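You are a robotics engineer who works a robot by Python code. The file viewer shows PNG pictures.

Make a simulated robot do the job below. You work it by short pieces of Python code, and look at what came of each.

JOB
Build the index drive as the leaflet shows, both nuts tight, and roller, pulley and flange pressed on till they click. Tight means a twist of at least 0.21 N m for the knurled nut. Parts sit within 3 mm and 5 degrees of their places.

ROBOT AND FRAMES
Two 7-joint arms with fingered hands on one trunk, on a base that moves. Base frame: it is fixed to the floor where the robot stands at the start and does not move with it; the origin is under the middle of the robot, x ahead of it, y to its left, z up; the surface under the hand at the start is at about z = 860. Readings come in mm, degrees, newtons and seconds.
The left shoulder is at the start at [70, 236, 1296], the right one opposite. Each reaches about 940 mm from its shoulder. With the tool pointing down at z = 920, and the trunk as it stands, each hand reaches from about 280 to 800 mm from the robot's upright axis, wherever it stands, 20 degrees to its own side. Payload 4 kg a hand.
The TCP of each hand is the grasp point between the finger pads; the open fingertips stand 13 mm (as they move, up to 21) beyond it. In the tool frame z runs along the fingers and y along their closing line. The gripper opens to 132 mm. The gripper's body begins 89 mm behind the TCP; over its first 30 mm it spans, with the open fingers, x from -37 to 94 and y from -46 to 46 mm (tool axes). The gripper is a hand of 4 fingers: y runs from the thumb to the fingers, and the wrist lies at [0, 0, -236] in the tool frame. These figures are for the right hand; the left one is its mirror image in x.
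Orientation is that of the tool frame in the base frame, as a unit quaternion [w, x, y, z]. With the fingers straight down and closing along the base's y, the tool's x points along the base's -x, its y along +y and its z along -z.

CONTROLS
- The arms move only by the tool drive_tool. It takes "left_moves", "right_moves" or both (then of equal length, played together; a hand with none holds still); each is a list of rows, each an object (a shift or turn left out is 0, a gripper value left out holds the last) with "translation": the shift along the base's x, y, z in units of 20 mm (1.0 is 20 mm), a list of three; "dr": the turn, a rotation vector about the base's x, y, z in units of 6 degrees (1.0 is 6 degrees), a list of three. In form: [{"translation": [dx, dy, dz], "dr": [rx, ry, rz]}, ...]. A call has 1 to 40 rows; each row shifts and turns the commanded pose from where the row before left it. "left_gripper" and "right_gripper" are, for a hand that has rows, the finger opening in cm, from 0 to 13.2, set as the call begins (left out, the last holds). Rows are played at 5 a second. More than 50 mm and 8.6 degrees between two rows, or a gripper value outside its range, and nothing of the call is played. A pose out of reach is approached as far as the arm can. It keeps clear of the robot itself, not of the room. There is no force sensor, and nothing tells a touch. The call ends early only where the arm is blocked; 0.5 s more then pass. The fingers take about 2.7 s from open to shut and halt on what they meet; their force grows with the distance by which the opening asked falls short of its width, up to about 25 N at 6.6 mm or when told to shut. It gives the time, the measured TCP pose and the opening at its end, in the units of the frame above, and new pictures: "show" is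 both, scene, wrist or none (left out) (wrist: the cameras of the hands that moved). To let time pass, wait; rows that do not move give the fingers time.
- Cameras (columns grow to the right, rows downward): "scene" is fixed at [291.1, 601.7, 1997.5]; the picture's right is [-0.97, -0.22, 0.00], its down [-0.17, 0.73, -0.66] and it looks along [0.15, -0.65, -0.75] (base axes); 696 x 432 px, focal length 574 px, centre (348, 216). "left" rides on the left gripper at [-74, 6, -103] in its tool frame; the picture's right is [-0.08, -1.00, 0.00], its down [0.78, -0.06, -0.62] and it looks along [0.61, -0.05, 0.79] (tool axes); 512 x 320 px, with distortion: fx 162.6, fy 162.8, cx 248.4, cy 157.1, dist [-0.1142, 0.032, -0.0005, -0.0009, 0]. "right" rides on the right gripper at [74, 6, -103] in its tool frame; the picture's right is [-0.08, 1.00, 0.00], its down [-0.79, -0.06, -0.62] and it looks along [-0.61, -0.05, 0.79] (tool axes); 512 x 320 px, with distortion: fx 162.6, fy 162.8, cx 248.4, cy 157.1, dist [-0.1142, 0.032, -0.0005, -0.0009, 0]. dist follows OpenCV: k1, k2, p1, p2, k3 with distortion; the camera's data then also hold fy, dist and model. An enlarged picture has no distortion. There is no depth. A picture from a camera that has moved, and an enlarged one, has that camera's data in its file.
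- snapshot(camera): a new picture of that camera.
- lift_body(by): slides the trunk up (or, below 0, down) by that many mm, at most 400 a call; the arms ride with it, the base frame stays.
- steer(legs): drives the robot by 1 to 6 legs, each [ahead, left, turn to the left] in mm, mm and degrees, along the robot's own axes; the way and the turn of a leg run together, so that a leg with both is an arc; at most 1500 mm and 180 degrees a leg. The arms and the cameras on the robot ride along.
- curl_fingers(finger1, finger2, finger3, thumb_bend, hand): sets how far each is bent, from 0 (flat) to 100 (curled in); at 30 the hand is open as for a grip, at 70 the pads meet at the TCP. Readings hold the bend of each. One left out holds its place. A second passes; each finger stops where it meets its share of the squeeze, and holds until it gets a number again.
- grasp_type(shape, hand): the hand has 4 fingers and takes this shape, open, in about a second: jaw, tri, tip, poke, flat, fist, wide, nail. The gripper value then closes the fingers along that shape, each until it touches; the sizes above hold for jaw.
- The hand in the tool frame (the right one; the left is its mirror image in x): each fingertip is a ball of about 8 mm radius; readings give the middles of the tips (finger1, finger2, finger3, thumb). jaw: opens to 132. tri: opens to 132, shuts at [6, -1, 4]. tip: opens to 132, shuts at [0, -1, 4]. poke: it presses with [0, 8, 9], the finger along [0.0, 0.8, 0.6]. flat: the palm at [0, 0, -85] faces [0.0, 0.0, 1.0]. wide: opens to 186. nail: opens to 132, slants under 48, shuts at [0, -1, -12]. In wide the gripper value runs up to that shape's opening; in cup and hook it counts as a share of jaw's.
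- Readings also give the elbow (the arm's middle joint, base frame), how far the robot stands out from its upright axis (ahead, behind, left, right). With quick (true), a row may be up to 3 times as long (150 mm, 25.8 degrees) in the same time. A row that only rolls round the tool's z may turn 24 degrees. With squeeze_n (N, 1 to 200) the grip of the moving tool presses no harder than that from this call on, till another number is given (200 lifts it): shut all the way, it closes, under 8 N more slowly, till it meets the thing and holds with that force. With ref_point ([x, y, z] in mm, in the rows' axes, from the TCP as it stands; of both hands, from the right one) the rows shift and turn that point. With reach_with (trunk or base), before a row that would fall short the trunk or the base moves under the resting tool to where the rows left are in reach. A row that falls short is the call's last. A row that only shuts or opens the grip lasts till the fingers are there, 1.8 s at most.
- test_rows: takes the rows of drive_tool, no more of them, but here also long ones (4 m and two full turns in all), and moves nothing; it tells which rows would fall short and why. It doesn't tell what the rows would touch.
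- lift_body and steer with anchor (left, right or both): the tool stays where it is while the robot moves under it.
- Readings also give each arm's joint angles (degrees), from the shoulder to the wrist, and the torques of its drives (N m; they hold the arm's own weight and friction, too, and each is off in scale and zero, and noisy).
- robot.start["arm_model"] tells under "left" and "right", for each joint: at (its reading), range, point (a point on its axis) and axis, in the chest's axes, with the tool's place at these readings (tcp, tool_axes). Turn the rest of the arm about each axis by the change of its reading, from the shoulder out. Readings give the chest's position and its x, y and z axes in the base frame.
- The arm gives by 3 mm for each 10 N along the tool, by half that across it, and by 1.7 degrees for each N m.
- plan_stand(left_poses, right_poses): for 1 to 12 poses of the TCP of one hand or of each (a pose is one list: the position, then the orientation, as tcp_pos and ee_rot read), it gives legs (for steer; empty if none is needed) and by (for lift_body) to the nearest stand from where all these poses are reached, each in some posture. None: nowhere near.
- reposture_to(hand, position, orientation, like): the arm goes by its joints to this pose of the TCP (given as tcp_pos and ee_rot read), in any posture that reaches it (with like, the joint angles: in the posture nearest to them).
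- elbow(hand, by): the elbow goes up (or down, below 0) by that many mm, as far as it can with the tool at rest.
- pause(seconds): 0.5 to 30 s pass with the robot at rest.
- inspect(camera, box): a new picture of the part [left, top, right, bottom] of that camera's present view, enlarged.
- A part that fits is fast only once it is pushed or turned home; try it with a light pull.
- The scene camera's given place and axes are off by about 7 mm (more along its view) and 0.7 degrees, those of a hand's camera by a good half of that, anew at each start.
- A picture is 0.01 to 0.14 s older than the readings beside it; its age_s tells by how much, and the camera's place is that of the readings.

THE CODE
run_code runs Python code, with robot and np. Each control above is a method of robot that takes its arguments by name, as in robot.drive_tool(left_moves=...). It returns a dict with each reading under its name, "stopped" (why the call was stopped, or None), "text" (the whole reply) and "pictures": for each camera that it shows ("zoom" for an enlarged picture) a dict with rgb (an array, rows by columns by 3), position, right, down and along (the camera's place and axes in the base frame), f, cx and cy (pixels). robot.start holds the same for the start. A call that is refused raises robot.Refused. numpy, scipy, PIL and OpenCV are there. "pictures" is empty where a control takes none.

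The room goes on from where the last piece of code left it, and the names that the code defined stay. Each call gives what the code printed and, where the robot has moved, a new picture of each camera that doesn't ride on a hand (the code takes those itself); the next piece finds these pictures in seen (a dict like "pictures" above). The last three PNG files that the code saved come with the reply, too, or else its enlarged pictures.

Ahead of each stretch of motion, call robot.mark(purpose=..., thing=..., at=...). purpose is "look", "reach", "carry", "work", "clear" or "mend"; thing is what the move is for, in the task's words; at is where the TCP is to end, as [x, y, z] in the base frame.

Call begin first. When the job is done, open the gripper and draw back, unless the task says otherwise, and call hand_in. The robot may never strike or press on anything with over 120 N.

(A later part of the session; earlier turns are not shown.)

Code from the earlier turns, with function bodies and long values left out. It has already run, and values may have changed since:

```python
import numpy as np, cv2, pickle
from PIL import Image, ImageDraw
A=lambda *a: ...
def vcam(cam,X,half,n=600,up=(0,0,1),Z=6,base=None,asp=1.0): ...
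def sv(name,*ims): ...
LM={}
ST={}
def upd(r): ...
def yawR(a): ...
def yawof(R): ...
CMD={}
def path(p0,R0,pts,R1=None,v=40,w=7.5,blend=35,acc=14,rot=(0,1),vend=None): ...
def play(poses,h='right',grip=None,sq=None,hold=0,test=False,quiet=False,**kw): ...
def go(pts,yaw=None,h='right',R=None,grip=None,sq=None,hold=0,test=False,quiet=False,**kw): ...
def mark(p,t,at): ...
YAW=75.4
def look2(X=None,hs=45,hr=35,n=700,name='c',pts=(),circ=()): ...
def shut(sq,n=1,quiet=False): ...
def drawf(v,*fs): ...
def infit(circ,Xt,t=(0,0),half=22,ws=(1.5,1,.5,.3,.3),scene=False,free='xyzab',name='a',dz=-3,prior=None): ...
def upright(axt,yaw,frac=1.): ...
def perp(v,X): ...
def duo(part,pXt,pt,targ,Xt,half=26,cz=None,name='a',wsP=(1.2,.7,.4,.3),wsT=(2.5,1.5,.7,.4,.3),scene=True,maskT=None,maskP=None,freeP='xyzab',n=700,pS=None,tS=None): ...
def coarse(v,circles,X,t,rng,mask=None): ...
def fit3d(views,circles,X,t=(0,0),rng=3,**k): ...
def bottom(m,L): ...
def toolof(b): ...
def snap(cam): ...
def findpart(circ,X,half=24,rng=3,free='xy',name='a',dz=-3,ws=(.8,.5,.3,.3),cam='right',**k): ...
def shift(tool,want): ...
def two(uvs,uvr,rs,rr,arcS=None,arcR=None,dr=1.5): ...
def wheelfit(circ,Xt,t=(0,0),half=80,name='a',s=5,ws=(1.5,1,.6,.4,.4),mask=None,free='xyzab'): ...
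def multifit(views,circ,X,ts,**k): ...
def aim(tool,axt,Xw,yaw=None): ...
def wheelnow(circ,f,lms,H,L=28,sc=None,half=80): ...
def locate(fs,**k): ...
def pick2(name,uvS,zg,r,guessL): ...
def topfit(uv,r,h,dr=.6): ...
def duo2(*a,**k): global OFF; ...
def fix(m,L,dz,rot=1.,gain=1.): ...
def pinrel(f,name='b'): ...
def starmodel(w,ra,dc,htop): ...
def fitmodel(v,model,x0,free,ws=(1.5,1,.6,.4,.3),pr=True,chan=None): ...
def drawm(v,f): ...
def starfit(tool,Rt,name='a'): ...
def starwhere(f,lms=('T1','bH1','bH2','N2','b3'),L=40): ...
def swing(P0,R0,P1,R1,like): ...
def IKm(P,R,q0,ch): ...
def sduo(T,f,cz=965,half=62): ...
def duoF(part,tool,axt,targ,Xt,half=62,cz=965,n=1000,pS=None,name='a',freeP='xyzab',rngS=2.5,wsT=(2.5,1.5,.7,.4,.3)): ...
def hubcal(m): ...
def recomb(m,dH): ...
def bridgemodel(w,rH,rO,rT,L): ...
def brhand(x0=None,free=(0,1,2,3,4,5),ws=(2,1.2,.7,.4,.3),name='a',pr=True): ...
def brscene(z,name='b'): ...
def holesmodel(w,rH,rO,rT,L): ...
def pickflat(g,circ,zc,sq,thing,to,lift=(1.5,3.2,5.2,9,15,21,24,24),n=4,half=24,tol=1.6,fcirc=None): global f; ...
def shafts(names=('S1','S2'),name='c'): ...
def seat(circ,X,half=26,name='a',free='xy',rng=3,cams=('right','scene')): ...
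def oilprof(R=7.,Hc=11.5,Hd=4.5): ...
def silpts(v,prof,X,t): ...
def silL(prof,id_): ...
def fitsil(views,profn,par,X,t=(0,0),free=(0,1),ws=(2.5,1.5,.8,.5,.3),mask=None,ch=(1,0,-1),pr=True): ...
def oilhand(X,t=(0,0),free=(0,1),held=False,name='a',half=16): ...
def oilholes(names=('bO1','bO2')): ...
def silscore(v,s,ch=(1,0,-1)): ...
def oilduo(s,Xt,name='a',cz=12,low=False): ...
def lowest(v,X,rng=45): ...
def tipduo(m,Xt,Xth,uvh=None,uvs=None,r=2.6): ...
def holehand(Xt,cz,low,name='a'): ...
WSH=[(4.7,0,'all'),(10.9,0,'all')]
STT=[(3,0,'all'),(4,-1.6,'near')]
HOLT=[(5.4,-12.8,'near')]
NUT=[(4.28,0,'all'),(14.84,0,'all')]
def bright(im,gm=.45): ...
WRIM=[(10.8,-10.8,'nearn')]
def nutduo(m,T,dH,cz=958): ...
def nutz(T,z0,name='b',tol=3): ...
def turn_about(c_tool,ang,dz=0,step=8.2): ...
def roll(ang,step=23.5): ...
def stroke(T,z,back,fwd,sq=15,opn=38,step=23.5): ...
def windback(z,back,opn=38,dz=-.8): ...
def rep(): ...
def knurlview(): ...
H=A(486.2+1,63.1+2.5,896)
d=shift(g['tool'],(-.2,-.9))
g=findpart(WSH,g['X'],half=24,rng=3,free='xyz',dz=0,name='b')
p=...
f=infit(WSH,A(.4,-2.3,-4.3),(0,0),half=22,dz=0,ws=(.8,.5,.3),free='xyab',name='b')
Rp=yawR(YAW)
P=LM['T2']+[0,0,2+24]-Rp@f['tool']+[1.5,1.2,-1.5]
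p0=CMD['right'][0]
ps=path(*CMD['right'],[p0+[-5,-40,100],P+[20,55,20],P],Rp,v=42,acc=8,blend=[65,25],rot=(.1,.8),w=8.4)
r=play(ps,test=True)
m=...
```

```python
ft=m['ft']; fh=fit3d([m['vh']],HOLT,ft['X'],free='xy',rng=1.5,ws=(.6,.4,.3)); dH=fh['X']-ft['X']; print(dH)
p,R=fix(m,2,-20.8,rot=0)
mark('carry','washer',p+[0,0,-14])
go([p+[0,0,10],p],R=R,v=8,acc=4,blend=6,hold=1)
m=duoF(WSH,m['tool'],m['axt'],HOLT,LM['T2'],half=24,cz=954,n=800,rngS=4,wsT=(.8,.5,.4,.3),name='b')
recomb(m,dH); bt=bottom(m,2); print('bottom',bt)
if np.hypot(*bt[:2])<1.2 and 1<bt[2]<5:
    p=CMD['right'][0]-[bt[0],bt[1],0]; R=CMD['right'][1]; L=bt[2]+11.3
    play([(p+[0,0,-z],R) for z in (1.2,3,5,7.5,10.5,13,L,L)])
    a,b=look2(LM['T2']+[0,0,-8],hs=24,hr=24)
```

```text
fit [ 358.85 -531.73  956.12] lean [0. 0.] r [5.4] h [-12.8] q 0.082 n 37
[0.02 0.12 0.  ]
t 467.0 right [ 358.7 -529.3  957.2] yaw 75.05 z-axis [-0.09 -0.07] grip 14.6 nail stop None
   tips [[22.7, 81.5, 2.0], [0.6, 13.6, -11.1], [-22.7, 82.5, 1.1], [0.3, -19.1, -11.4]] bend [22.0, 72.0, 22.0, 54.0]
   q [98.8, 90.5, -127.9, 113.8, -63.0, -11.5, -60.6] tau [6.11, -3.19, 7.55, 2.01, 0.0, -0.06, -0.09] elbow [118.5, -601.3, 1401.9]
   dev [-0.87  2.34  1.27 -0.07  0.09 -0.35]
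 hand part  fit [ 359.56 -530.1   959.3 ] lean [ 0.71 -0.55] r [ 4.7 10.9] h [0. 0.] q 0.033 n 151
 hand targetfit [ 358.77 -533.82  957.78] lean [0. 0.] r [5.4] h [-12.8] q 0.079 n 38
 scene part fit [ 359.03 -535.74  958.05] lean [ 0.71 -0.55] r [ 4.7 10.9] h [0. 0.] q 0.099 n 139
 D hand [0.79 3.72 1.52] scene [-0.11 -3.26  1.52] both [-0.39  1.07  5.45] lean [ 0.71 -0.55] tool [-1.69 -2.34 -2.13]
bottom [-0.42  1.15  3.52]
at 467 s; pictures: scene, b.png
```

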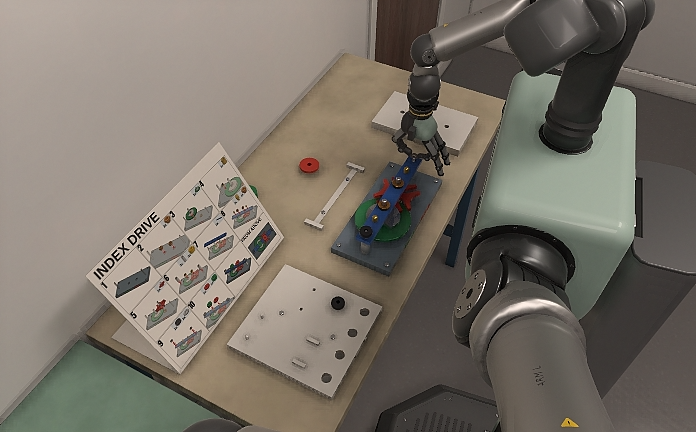

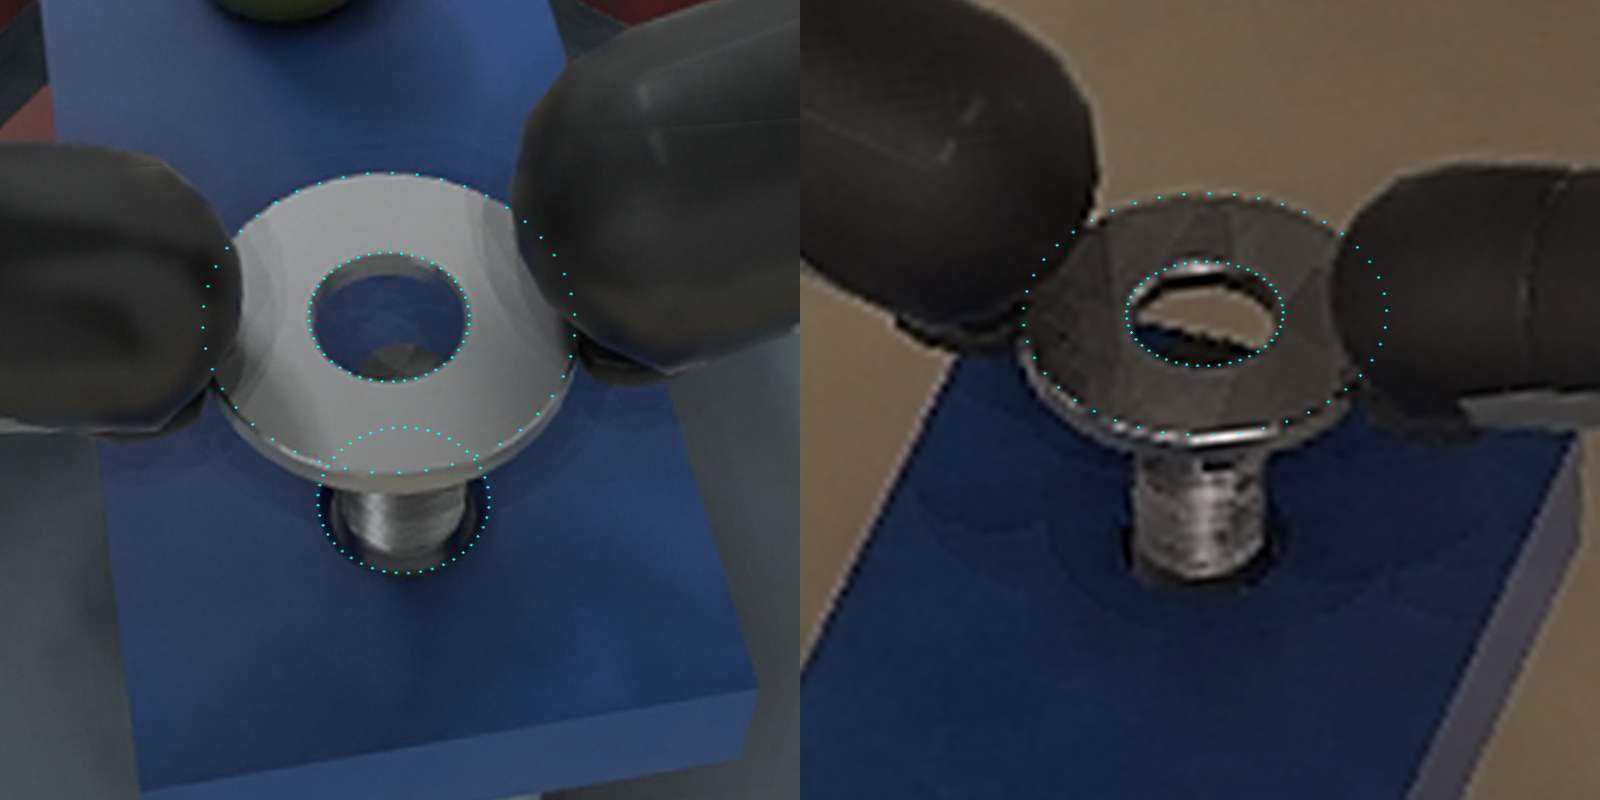

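```python
p=CMD['right'][0]-[bt[0],bt[1]*.9,0]; R=CMD['right'][1]; L=bt[2]+11.3
play([(p+[0,0,-z],R) for z in (.6,2,3.8,5.8,8,10.8,13.3,L,L)])
a,b=look2(LM['T2']+[0,0,-8],hs=24,hr=24)
```

```text
t 468.9 right [ 358.8 -531.7  941.4] yaw 75.14 z-axis [-0.02 -0.16] grip 14.5 nail stop None
   tips [[22.7, 81.5, 2.0], [0.6, 13.6, -11.1], [-22.7, 82.5, 1.1], [0.3, -19.1, -11.4]] bend [22.0, 72.0, 22.0, 54.0]
   q [96.6, 88.9, -129.1, 112.1, -59.4, -11.7, -61.2] tau [6.1, -2.8, 7.25, 1.96, -0.04, -0.07, 0.0] elbow [125.7, -604.3, 1402.8]
   dev [-1.18  0.98  0.29 -0.16  0.02 -0.26]
at 469 s; pictures: scene, c.png
```

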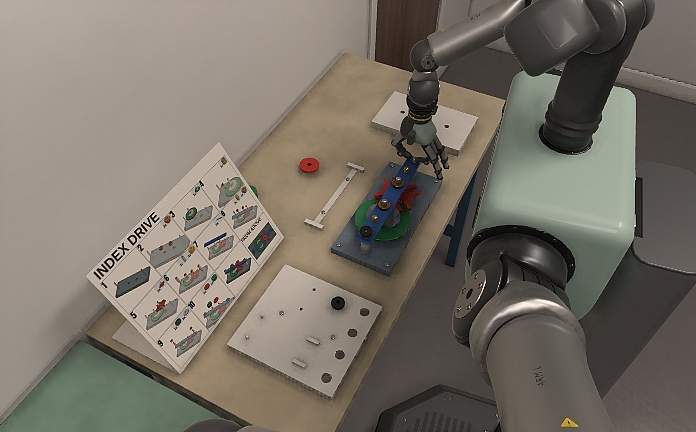

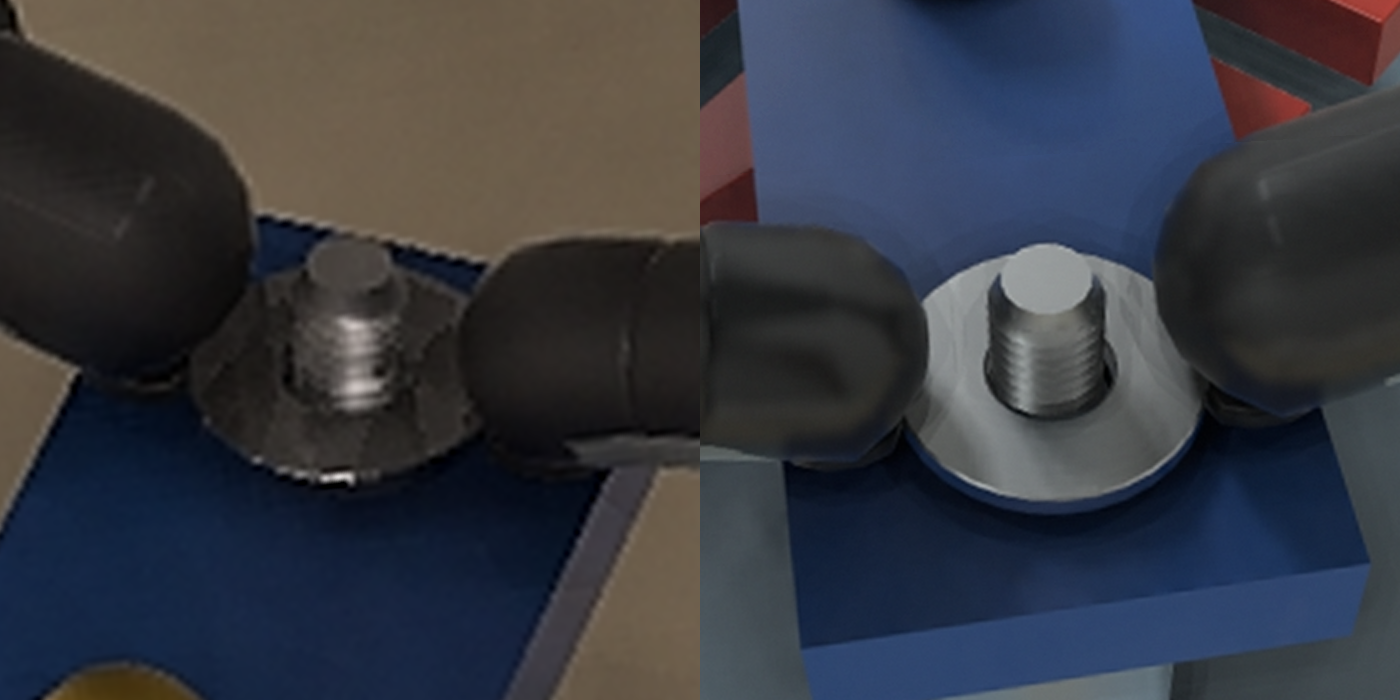

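```python
p0=CMD['right'][0].copy()
mark('clear','washer',p0+[0,0,55])
play([],grip=36,hold=2,quiet=True)
H=A(462.9+1,-87.5+2.5,921)
ps=path(*CMD['right'],[p0+[0,0,58],H+[-10,-45,70],H+[0,0,28]],yawR(115),v=46,blend=[12,35],rot=(.15,.95))
r=play(ps,test=True)
print(np.round([np.r_[p,yawof(R)] for p,R in ps]))
if 'every row' in r['text']:
    mark('reach','knurled nut',[H[0],H[1],889])
    play(ps,quiet=True)
    upd(robot.grasp_type(shape='tip',hand='right'))
    go(H,grip=42,v=4,acc=3,hold=2)
    g=findpart(NUT,LM['N2']+[0,2,.5],half=24,rng=5,free='xyz',dz=-5)
    sv('b',vcam('scene',LM['T2']+[0,0,-8],24,600))
```

```text
15 every row is in reach
right fingertips at the last pose, as now bent (base frame): [[379.0, -148.0, 961.0], [439.0, -95.0, 960.0], [360.0, -106.0, 961.0], [488.0, -72.0, 961.0]]
[[ 360. -533.  948.   75.]
 [ 360. -533.  968.   75.]
 [ 362. -525.  999.   75.]
 [ 372. -481.  998.   78.]
 [ 382. -438.  997.   82.]
 [ 392. -394.  996.   86.]
 [ 403. -350.  995.   91.]
 [ 413. -307.  995.   95.]
 [ 423. -263.  994.   99.]
 [ 433. -219.  993.  103.]
 [ 443. -176.  992.  107.]
 [ 453. -133.  985.  112.]
 [ 460. -105.  967.  115.]
 [ 463.  -90.  954.  115.]
 [ 464.  -85.  949.  115.]]
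t 478.2 right [462.4 -84.  920.5] yaw 114.65 z-axis [-0.03  0.16] grip 43.0 tip stop None
   tips [[22.8, 102.0, -11.8], [-0.1, 26.9, 4.8], [-22.4, 103.7, -11.4], [-0.1, -32.4, 3.7]] bend [2.0, 58.0, 1.0, 56.0]
   q [81.5, 13.8, -114.9, 106.5, -66.0, -15.4, -29.5] tau [16.21, -1.83, 7.61, 2.25, -0.11, -0.03, -0.01] elbow [461.2, -343.0, 1349.7]
   dev [-1.5   1.   -0.5   0.16  0.04 -0.35]
fit [461.77 -86.43 892.54] lean [0. 0.] r [ 4.28 14.84] h [0. 0.] q 0.022 n 172
   in tool [ 1.86  1.15 29.78] tcp [462.09 -84.3  922.32] cmd [463.9 -85.  921. ]
at 478 s; pictures: scene, a.png, b.png
```

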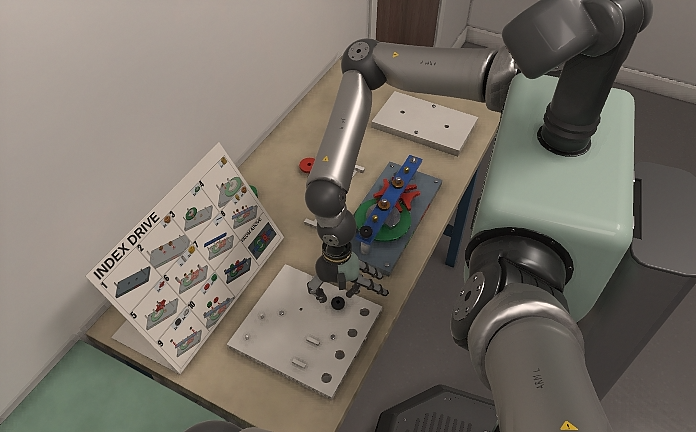

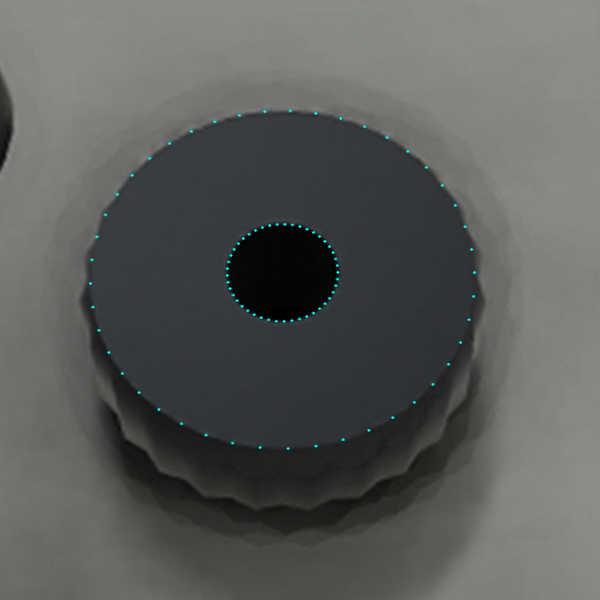

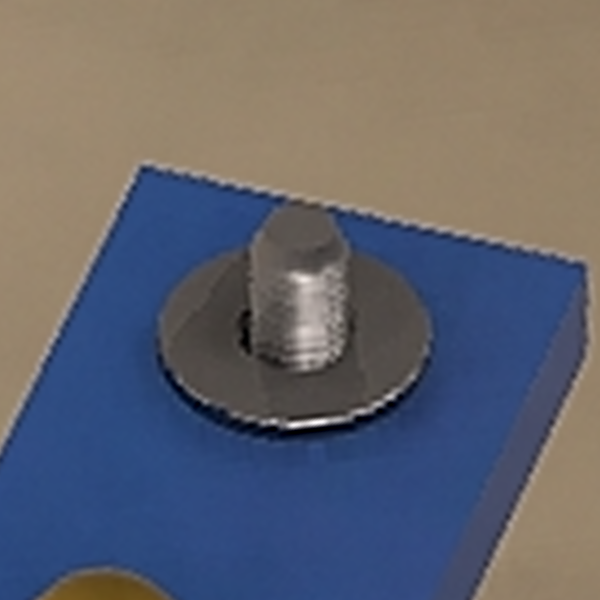

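```python
g=pickflat(g,NUT,890.4,12,'knurled nut',LM['T2'],lift=(2,6,13,20,25,25),n=3)
```

```text
t 479.5 right [463.2 -86.8 891.2] yaw 114.65 z-axis [-0.1   0.06] grip 42.9 tip stop None
   tips [[22.8, 102.0, -11.8], [0.1, 28.7, 4.2], [-22.5, 102.0, -12.6], [0.1, -31.2, 3.9]] bend [2.0, 57.0, 1.0, 57.0]
   q [78.4, 13.4, -116.8, 103.0, -63.2, -17.4, -32.6] tau [16.32, -1.58, 7.57, 2.96, 0.03, -0.16, -0.03] elbow [458.6, -344.4, 1329.3]
   dev [ 0.3   0.71  0.8   0.06  0.1  -0.35]
fit [463.41 -87.6  890.85] lean [0. 0.] r [ 4.28 14.84] h [0. 0.] q 0.020 n 175
   in tool [ 0.   -0.83 -0.03] tcp [462.65 -87.95 890.82] cmd [462.9  -87.51 890.4 ]
t 481.4 right [463.3 -86.3 890.8] yaw 114.65 z-axis [-0.03  0.16] grip 28.5 tip stop None
   tips [[23.1, 84.9, 1.3], [0.6, 20.0, 4.7], [-22.8, 85.7, 0.1], [0.0, -24.1, 3.4]] bend [20.0, 63.0, 20.0, 61.0]
   q [78.3, 13.3, -116.8, 102.9, -63.2, -17.5, -32.6] tau [16.33, -1.86, 7.92, 2.14, 0.01, 0.08, -0.07] elbow [453.1, -343.7, 1331.7]
   dev [ 0.4   1.21  0.4   0.16  0.04 -0.35]
t 483.1 right [462.5 -87.2 915.9] yaw 114.65 z-axis [-0.03  0.16] grip 28.5 tip stop None
   tips [[22.9, 80.2, 3.2], [0.6, 20.0, 4.7], [-24.1, 80.2, 2.9], [0.0, -24.1, 3.4]] bend [24.0, 63.0, 24.0, 61.0]
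   q [80.7, 14.1, -115.0, 106.2, -65.8, -16.1, -30.0] tau [16.19, -2.1, 8.56, 2.51, -0.01, -0.07, 0.01] elbow [457.0, -343.6, 1346.2]
   dev [-0.4   0.31  0.5   0.16  0.04 -0.35]
fit [463.16 -86.55 918.31] lean [-0.88  0.38] r [ 4.28 14.84] h [0. 0.] q 0.019 n 172
   in tool [-0.37 -0.65 -0.58] lean in tool [-0.74  0.71]
at 483 s; pictures: scene, a.png, b.png
```

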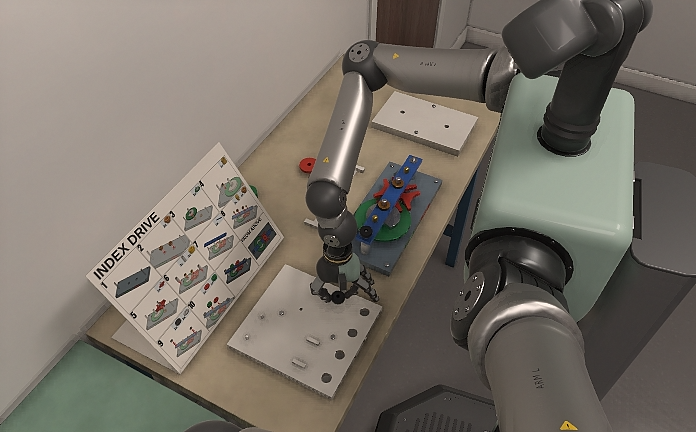

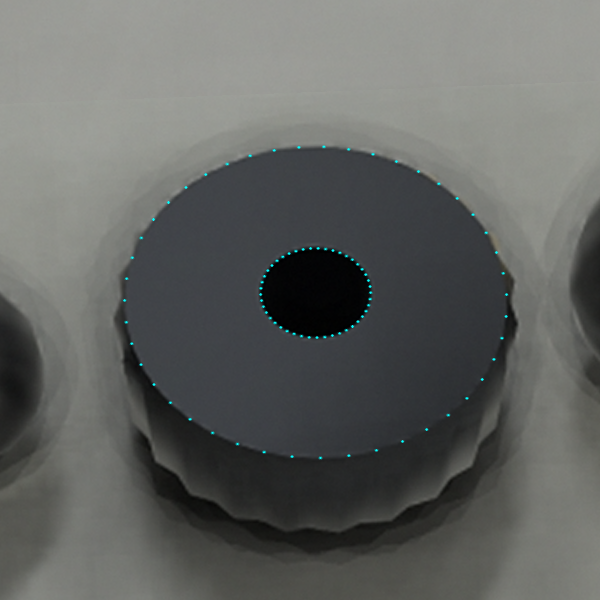

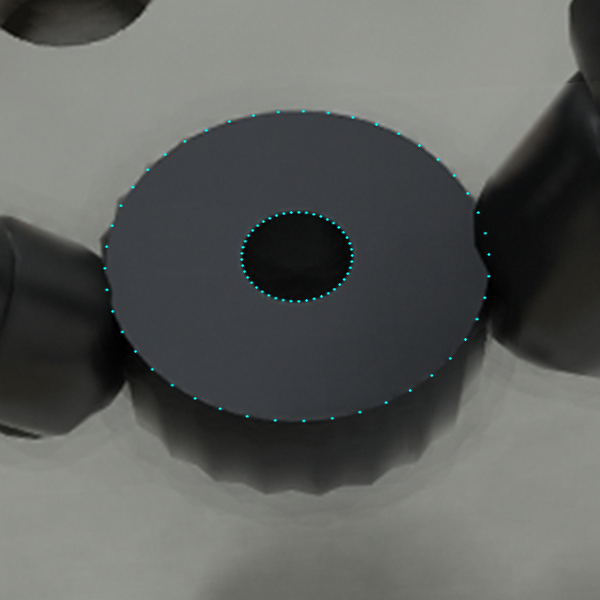

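```python
Rp=upright(f['axt'],130)
P=LM['T2']+[0,0,15+25]-Rp@f['tool']+[1.5,.8,-1.5]
p0=CMD['right'][0]
ps=path(*CMD['right'],[p0+[-5,-35,92],P+[14,55,10],P],Rp,v=42,acc=10,blend=[55,25],rot=(.1,.9))
print(np.round([np.r_[p,yawof(R)] for p,R in ps]))
r=play(ps,test=True)
if 'every row' in r['text']:
    mark('carry','knurled nut',P)
    play(ps,hold=1)
    m=duoF(NUT,f['tool'],f['axt'],[(3,0,'near')],LM['T2'],half=38,cz=973,n=800,rngS=4,wsT=(1.2,.7,.4,.3)); print('bottom',bottom(m,15))
    ft=m['ft']; fh=fit3d([m['vh']],WRIM,ft['X'],free='xy',rng=1.5,ws=(.6,.4,.3)); dH=fh['X']-ft['X']; print(dH)
    sv('a',bright(np.array(Image.open('a.png')),.6))
```

```text
[[ 463.  -89.  920.  115.]
 [ 462.  -94.  933.  115.]
 [ 461. -103.  955.  115.]
 [ 458. -119.  983.  116.]
 [ 451. -151. 1004.  117.]
 [ 442. -190. 1007.  119.]
 [ 433. -228. 1007.  120.]
 [ 424. -267. 1006.  122.]
 [ 415. -306. 1006.  123.]
 [ 406. -344. 1006.  125.]
 [ 397. -383. 1005.  126.]
 [ 388. -421. 1005.  128.]
 [ 378. -460. 1005.  129.]
 [ 371. -492. 1002.  130.]
 [ 365. -514.  998.  130.]
 [ 362. -528.  995.  130.]
 [ 360. -532.  994.  130.]]
17 every row is in reach
right fingertips at the last pose, as now bent (base frame): [[313.0, -600.0, 993.0], [344.0, -544.0, 990.0], [283.0, -565.0, 993.0], [378.0, -516.0, 992.0]]
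t 487.7 right [ 359.7 -531.2  994.7] yaw 129.69 z-axis [-1.03  0.23] grip 28.4 tip stop None
   tips [[22.9, 80.2, 3.2], [0.6, 20.0, 4.7], [-24.1, 80.2, 2.9], [-0.6, -23.2, 2.9]] bend [24.0, 63.0, 24.0, 61.0]
   q [97.3, 92.2, -118.4, 116.0, -71.9, -8.9, -113.2] tau [5.27, -3.54, 8.48, 1.7, -0.07, -0.14, 0.04] elbow [108.5, -603.3, 1407.1]
   dev [-0.67  1.19  0.25  0.12  0.01 -0.31]
 hand part  fit [ 359.61 -530.58  996.55] lean [-0.07  0.09] r [ 4.28 14.84] h [0. 0.] q 0.022 n 169
 hand targetfit [ 358.91 -527.73  958.1 ] lean [0. 0.] r [3.] h [0.] q 0.046 n 29
 scene part fit [ 359.05 -530.6   994.99] lean [-0.07  0.09] r [ 4.28 14.84] h [0. 0.] q 0.066 n 166
 D hand [ 0.7  -2.85 38.46] scene [-0.09  1.89 38.46] both [-0.12 -1.19 35.84] lean [-0.07  0.09] tool [-0.25 -0.61 -0.54]
bottom [-0.1  -1.22 20.84]
fit [ 359.18 -525.94  958.1 ] lean [0. 0.] r [10.8] h [-10.8] q 0.040 n 14
[0.26 1.79 0.  ]
at 488 s; pictures: scene, a.png
```

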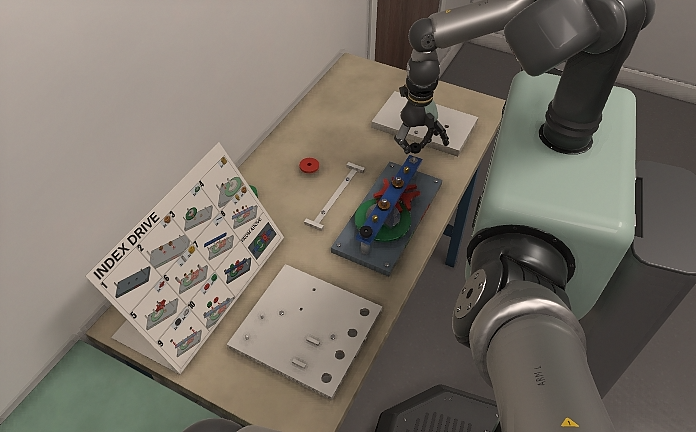

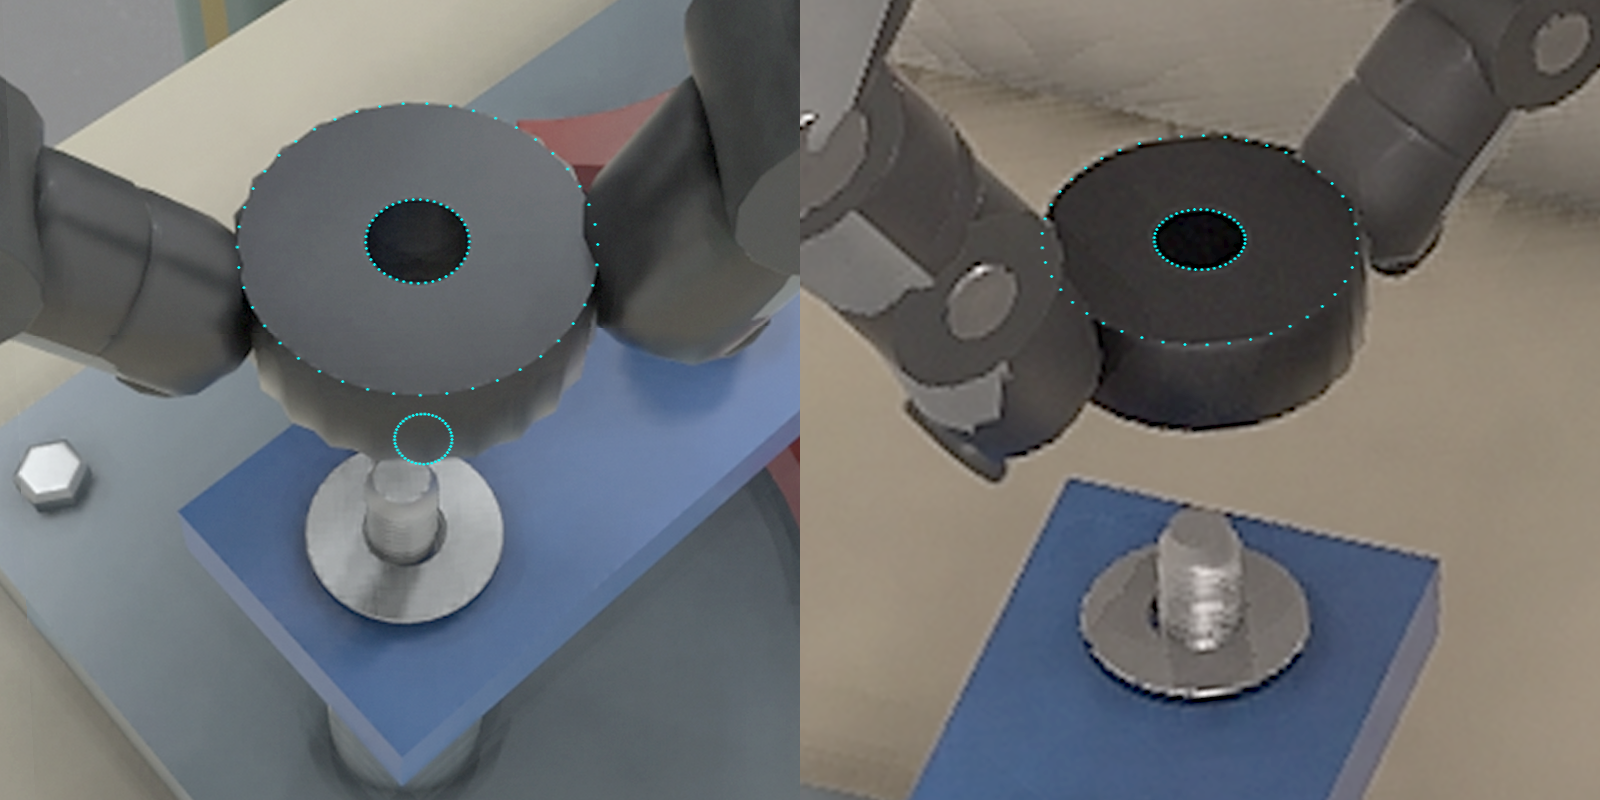

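```python
vh=m['vh']
fh=fit3d([vh],[(10.8,-10.8,'near')],A(359.4,-532,958.1),free='xy',rng=4,ws=(.8,.4,.3))
ft=fit3d([vh],[(3,0,'near')],fh['X'],free='xy',rng=0,ws=(.6,.4,.3))
dH=fh['X']-ft['X']; print(dH)
m['Dh']=m['fp']['X']-fh['X']; recomb(m,dH); print(bottom(m,15))
sv('a',bright(drawf(vh,fh,ft),.6))
```

```text
fit [ 360.27 -533.28  958.1 ] lean [0. 0.] r [10.8] h [-10.8] q 0.028 n 38
fit [ 359.53 -532.71  958.1 ] lean [0. 0.] r [3.] h [0.] q 0.028 n 36
[ 0.74 -0.57  0.  ]
[ 0.03  2.03 23.56]
at 488 s; pictures: a.png
```

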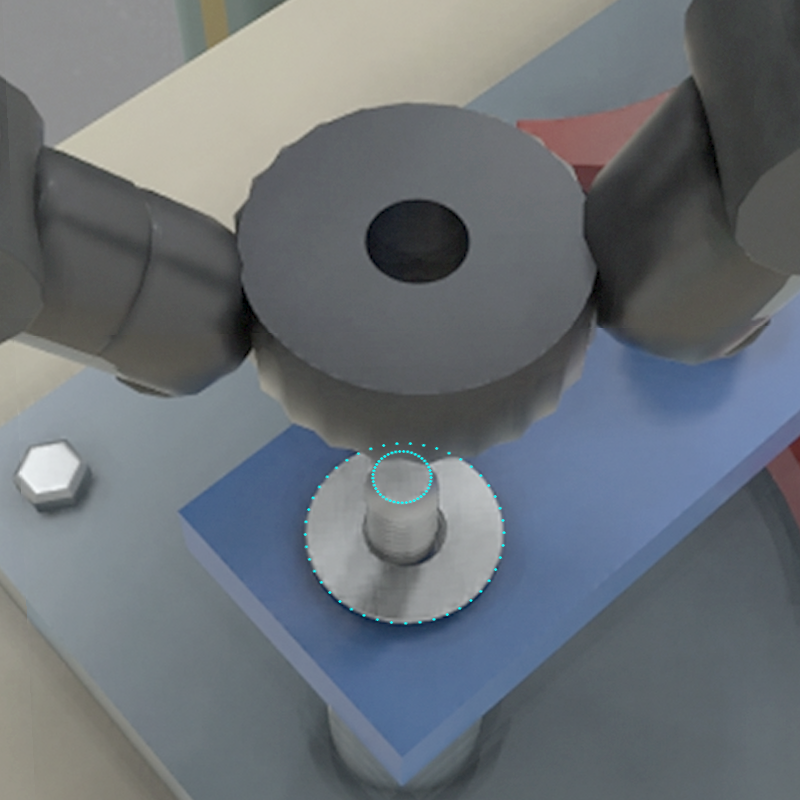

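```python
p,R=fix(m,15,-20.6,rot=0)
mark('carry','knurled nut',p+[0,0,-11])
go([p+[0,0,10],p],R=R,v=8,acc=4,blend=6,hold=1)
m=nutduo(m,LM['T2'],dH,962); bt=bottom(m,15)
if np.hypot(*bt[:2])<1.2 and 1<bt[2]<5:
    p=CMD['right'][0]-[bt[0],bt[1],0]; L=956.53+m['D'][2]-964.85+1.6; print(L)
    play([(p+[0,0,-z],R) for z in (1,2.6,4.5,6.5,8.5,L-1.2,L,L)])
    z=nutz(LM['T2'],964.8)
    f=infit(NUT,m['tool'],(0,0),half=26,dz=-4,name='c')
```

```text
t 489.0 right [ 359.6 -534.4  974.9] yaw 129.69 z-axis [-1.03  0.23] grip 28.4 tip stop None
   tips [[22.9, 80.2, 3.2], [0.6, 20.0, 4.7], [-24.1, 80.2, 2.9], [-0.6, -23.2, 2.9]] bend [24.0, 63.0, 24.0, 61.0]
   q [94.7, 90.9, -120.0, 114.0, -67.6, -9.7, -114.5] tau [5.55, -3.45, 8.11, 1.31, -0.05, -0.12, -0.08] elbow [117.4, -602.5, 1403.0]
   dev [-0.74  0.02  1.05  0.12  0.01 -0.31]
 hand part  fit [ 358.93 -533.6   976.03] lean [ 0.23 -0.12] r [ 4.28 14.84] h [0. 0.] q 0.024 n 174
 hand targetfit [ 360.68 -534.43  958.19] lean [0. 0.] r [10.8] h [-10.8] q 0.017 n 26
 scene part fit [ 358.44 -533.36  974.36] lean [ 0.23 -0.12] r [ 4.28 14.84] h [0. 0.] q 0.051 n 173
 D hand [-1.75  0.83 17.83] scene [-0.7  -0.87 17.83] both [-1.03  0.19 18.91] lean [ 0.23 -0.12] tool [-0.31 -0.66 -0.51]
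bottom [-0.81 -0.12  3.08]
11.761279181603618
t 490.8 right [ 360.4 -533.2  963.6] yaw 129.80 z-axis [-1.08  0.13] grip 28.0 tip stop None
   tips [[22.9, 80.2, 3.2], [0.6, 20.0, 4.7], [-24.1, 80.2, 2.9], [-0.6, -23.2, 2.9]] bend [24.0, 63.0, 24.0, 61.0]
   q [93.2, 89.8, -120.9, 112.9, -65.2, -10.0, -114.9] tau [5.24, -2.47, 6.93, 0.96, -0.2, -0.12, -0.05] elbow [119.3, -604.9, 1402.5]
   dev [-0.75  1.1   1.51  0.01  0.06 -0.21]
nut top 964.87 x off -0.0
fit [ 360.68 -532.93  965.83] lean [-0.35  0.44] r [ 4.28 14.84] h [0. 0.] q 0.021 n 175
   in tool [-0.26 -0.55 -1.24] lean in tool [-1.31  0.8 ]
at 491 s; pictures: scene, a.png, b.png, c.png
```

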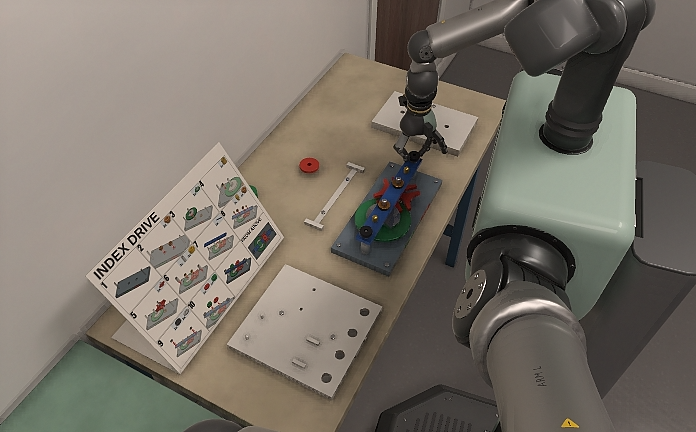

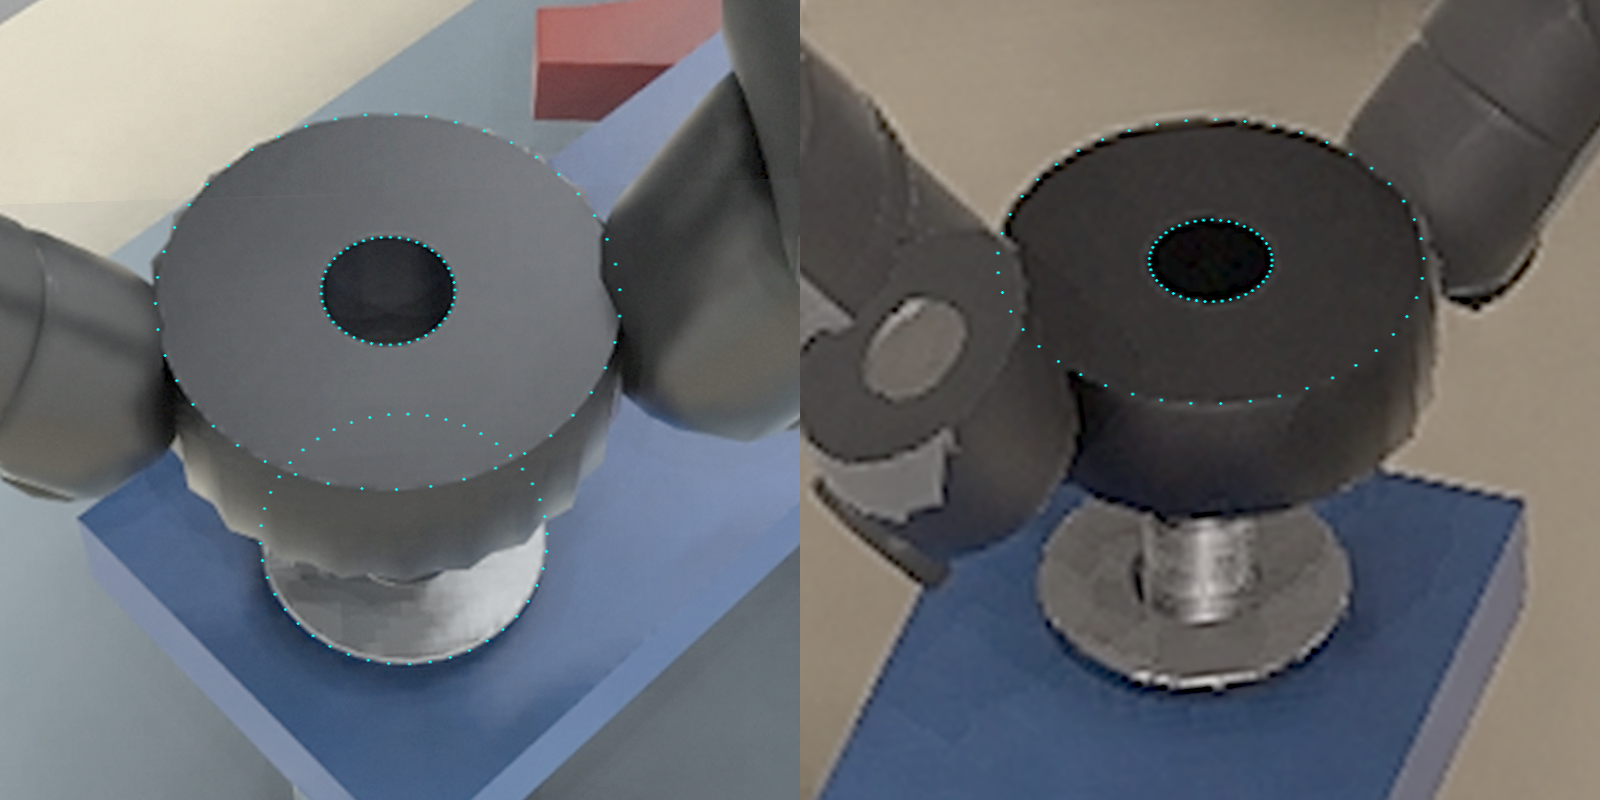

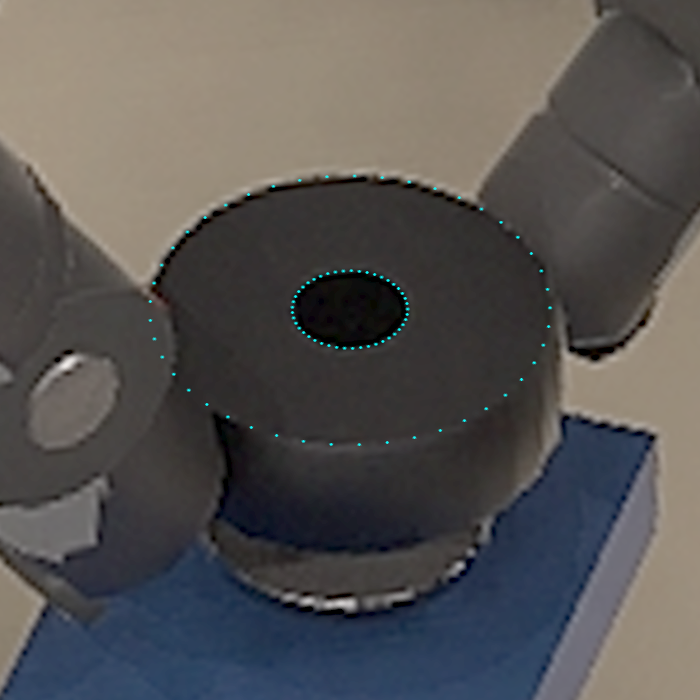

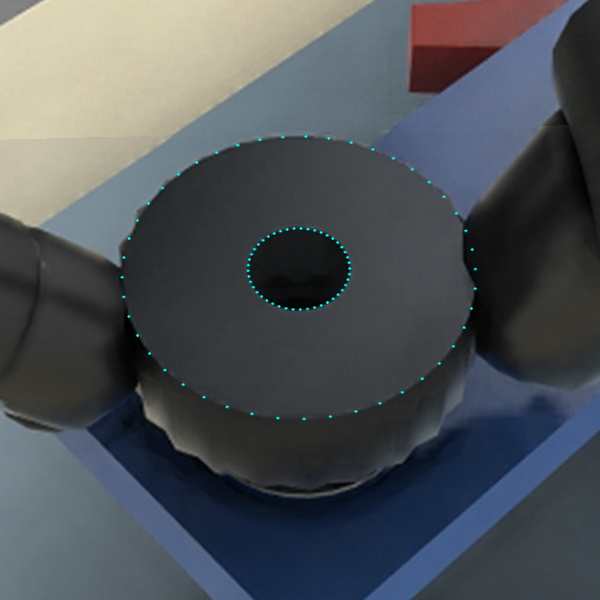

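```python
p,R=CMD['right']; C=p+R@A(-.3,-.55,4)
NC=A(C[0],C[1],p[2]); print(NC-p)
ZOFF=p[2]+1.0-964.87+.2
mark('work','knurled nut',NC)
ps=[(NC,yawR(123))]; CM=CMD['right']; CMD['right']=ps[0]; ps+=roll(-105); CMD['right']=CM
r=play(ps,test=True)
if 'every row' in r['text']:
    play(ps,quiet=True); rep(); turned=112
    f=infit(NUT,f['tool'],(0,0),half=26,dz=-4,name='a')
    r=play(roll(162),test=True)
    if 'every row' in r['text']:
        for i in range(2):
            z=964.87-turned*1.25/360
            r=stroke(LM['T2'],z,162,162)
            if r is None or r['stopped']: break
            turned+=162
            f=infit(NUT,f['tool'],(0,0),half=26,dz=-4,name='a')
    a,b=look2(LM['T2']+[0,20,10],hs=70,hr=70)
```

```text
[0.16 0.59 0.  ]
7 every row is in reach
right fingertips at the last pose, as now bent (base frame): [[314.0, -464.0, 960.0], [354.0, -514.0, 958.0], [358.0, -449.0, 960.0], [367.0, -555.0, 960.0]]
t 492.5 yaw 18.0 grip 27.9 dev [-0.71  1.81  1.91  0.06  0.36 -0.28] tau [0.57, -0.61, 0.03] q7 -3.0 None
fit [ 357.54 -533.01  966.57] lean [0.11 0.14] r [ 4.28 14.84] h [0. 0.] q 0.027 n 170
   in tool [-0.06 -0.28 -1.05] lean in tool [0.21 0.32]
8 every row is in reach
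right fingertips at the last pose, as now bent (base frame): [[383.0, -613.0, 960.0], [360.0, -554.0, 958.0], [337.0, -613.0, 960.0], [361.0, -510.0, 960.0]]
t 499.3 grip 26.2 dev [-1.61  1.81  0.1  -0.24  0.08 -0.17] tau [-0.16, -0.44, -0.02] q7 -2.9 None
fit [ 359.15 -532.02  964.39] lean [0.33 0.  ] r [ 4.28 14.84] h [0. 0.] q 0.029 n 174
   in tool [ 0.73 -0.03 -1.15] lean in tool [-0.11 -0.06]
t 506.0 grip 27.5 dev [-0.41  0.51  0.26  0.24 -0.08 -0.17] tau [-0.22, -0.37, -0.11] q7 -3.2 None
fit [ 358.59 -531.25  963.81] lean [0.12 0.2 ] r [ 4.28 14.84] h [0. 0.] q 0.028 n 171
   in tool [ 0.78  0.14 -1.18] lean in tool [-0.29  0.4 ]
at 506 s; pictures: scene, a.png, c.png
```

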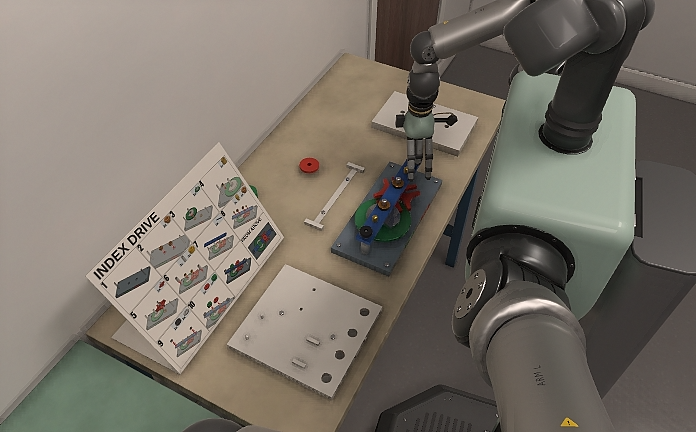

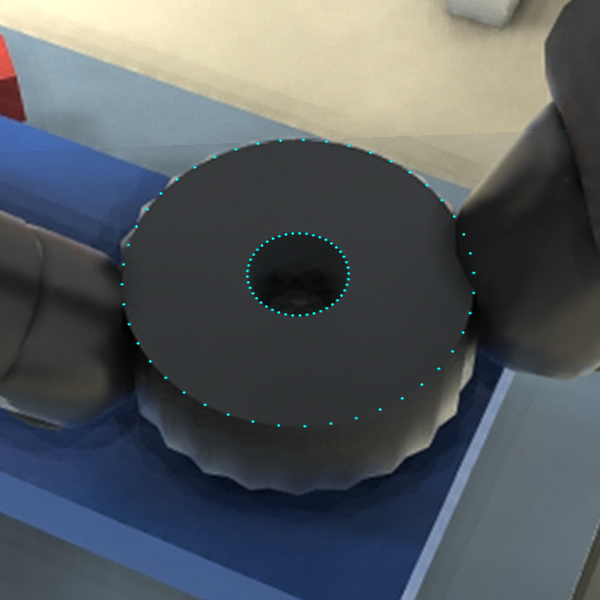

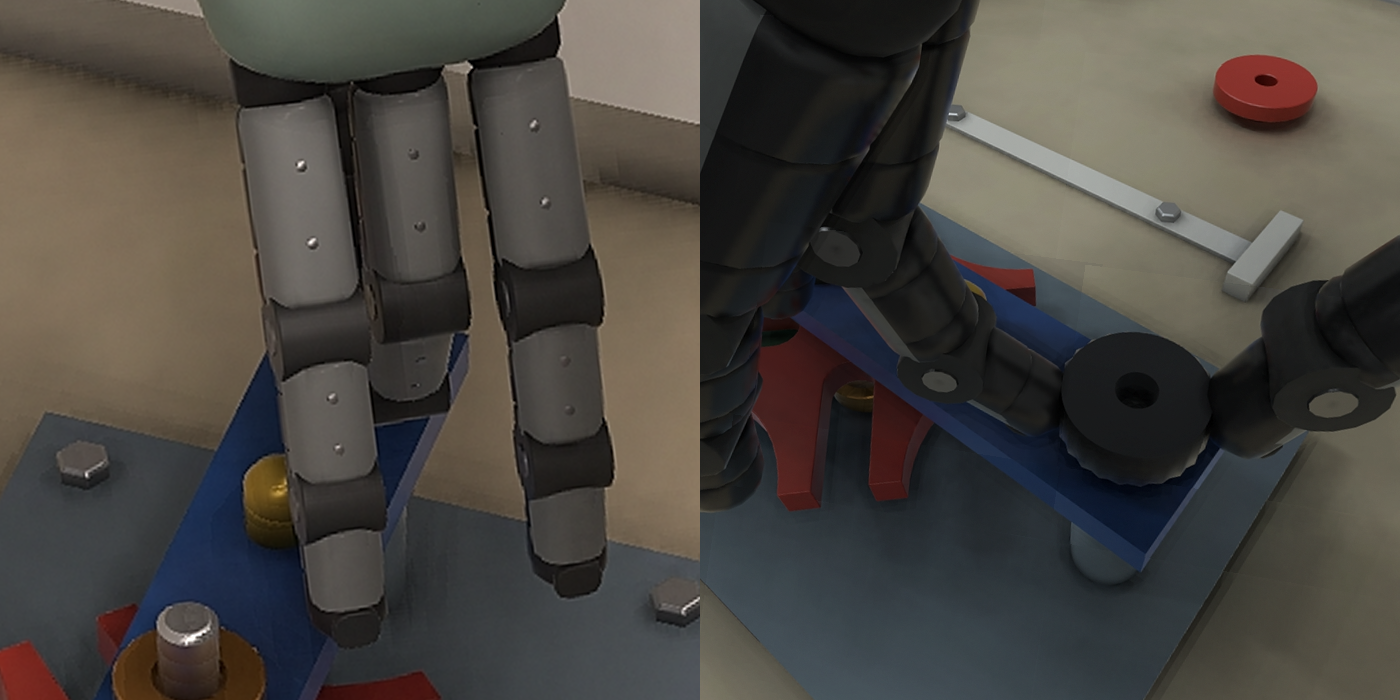

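```python
for i in range(6):
    z=964.87-turned*1.25/360
    r=stroke(LM['T2'],z,162,162)
    if r is None or r['stopped']: break
    turned+=162
    f=infit(NUT,f['tool'],(0,0),half=26,dz=-4,name='a')
    if ST['right_joint torques'][6]>.14 or abs(f['tool'][2]+1.15)>1.2 or abs(f['tool'][0])>2: break
print(turned)
```

```text
t 512.7 grip 27.2 dev [-1.31  1.21 -1.88 -0.15  0.21 -0.51] tau [0.56, -0.44, -0.06] q7 -2.7 None
fit [ 358.54 -532.71  964.17] lean [0.11 0.38] r [ 4.28 14.84] h [0. 0.] q 0.034 n 176
   in tool [ 0.28  0.24 -1.29] lean in tool [-0.11  0.19]
t 519.5 grip 26.8 dev [-1.51  2.31  0.18  0.21  0.15 -0.17] tau [-0.03, -0.41, -0.06] q7 -3.1 None
fit [ 358.25 -532.08  962.97] lean [0.2  0.28] r [ 4.28 14.84] h [0. 0.] q 0.043 n 173
   in tool [ 0.56 -0.16 -1.43] lean in tool [-0.09  0.41]
t 526.2 grip 27.6 dev [-1.01  1.61 -1.15  0.21  0.15 -0.51] tau [0.47, -0.42, 0.03] q7 -2.8 None
fit [ 358.29 -532.08  962.17] lean [0.24 0.19] r [ 4.28 14.84] h [0. 0.] q 0.042 n 163
   in tool [ 0.63  0.08 -1.34] lean in tool [-0.24  0.29]
t 532.7 grip 27.6 dev [-0.91  2.31 -0.39  0.06  0.36 -0.17] tau [0.22, -0.54, 0.05] q7 -3.1 None
fit [ 358.21 -533.39  961.9 ] lean [0.05 0.16] r [ 4.28 14.84] h [0. 0.] q 0.044 n 169
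   in tool [ 0.52 -0.08 -1.23] lean in tool [0.16 0.24]
t 539.7 grip 27.3 dev [-1.01  2.01  0.37 -0.02  0.11 -0.39] tau [-0.03, -0.43, 0.02] q7 -2.8 None
fit [ 357.71 -533.1   961.44] lean [0.12 0.05] r [ 4.28 14.84] h [0. 0.] q 0.047 n 170
   in tool [ 0.25 -0.43 -1.45] lean in tool [ 0.04 -0.08]
t 546.4 grip 27.4 dev [ 0.59  2.91 -0.07  0.17  0.38 -0.17] tau [0.26, -0.34, -0.04] q7 -3.1 None
fit [ 358.79 -532.47  960.33] lean [0.49 0.12] r [ 4.28 14.84] h [0. 0.] q 0.040 n 169
   in tool [ 0.66 -0.18 -1.12] lean in tool [-0.13  0.19]
1408
at 546 s; pictures: scene, a.png
```

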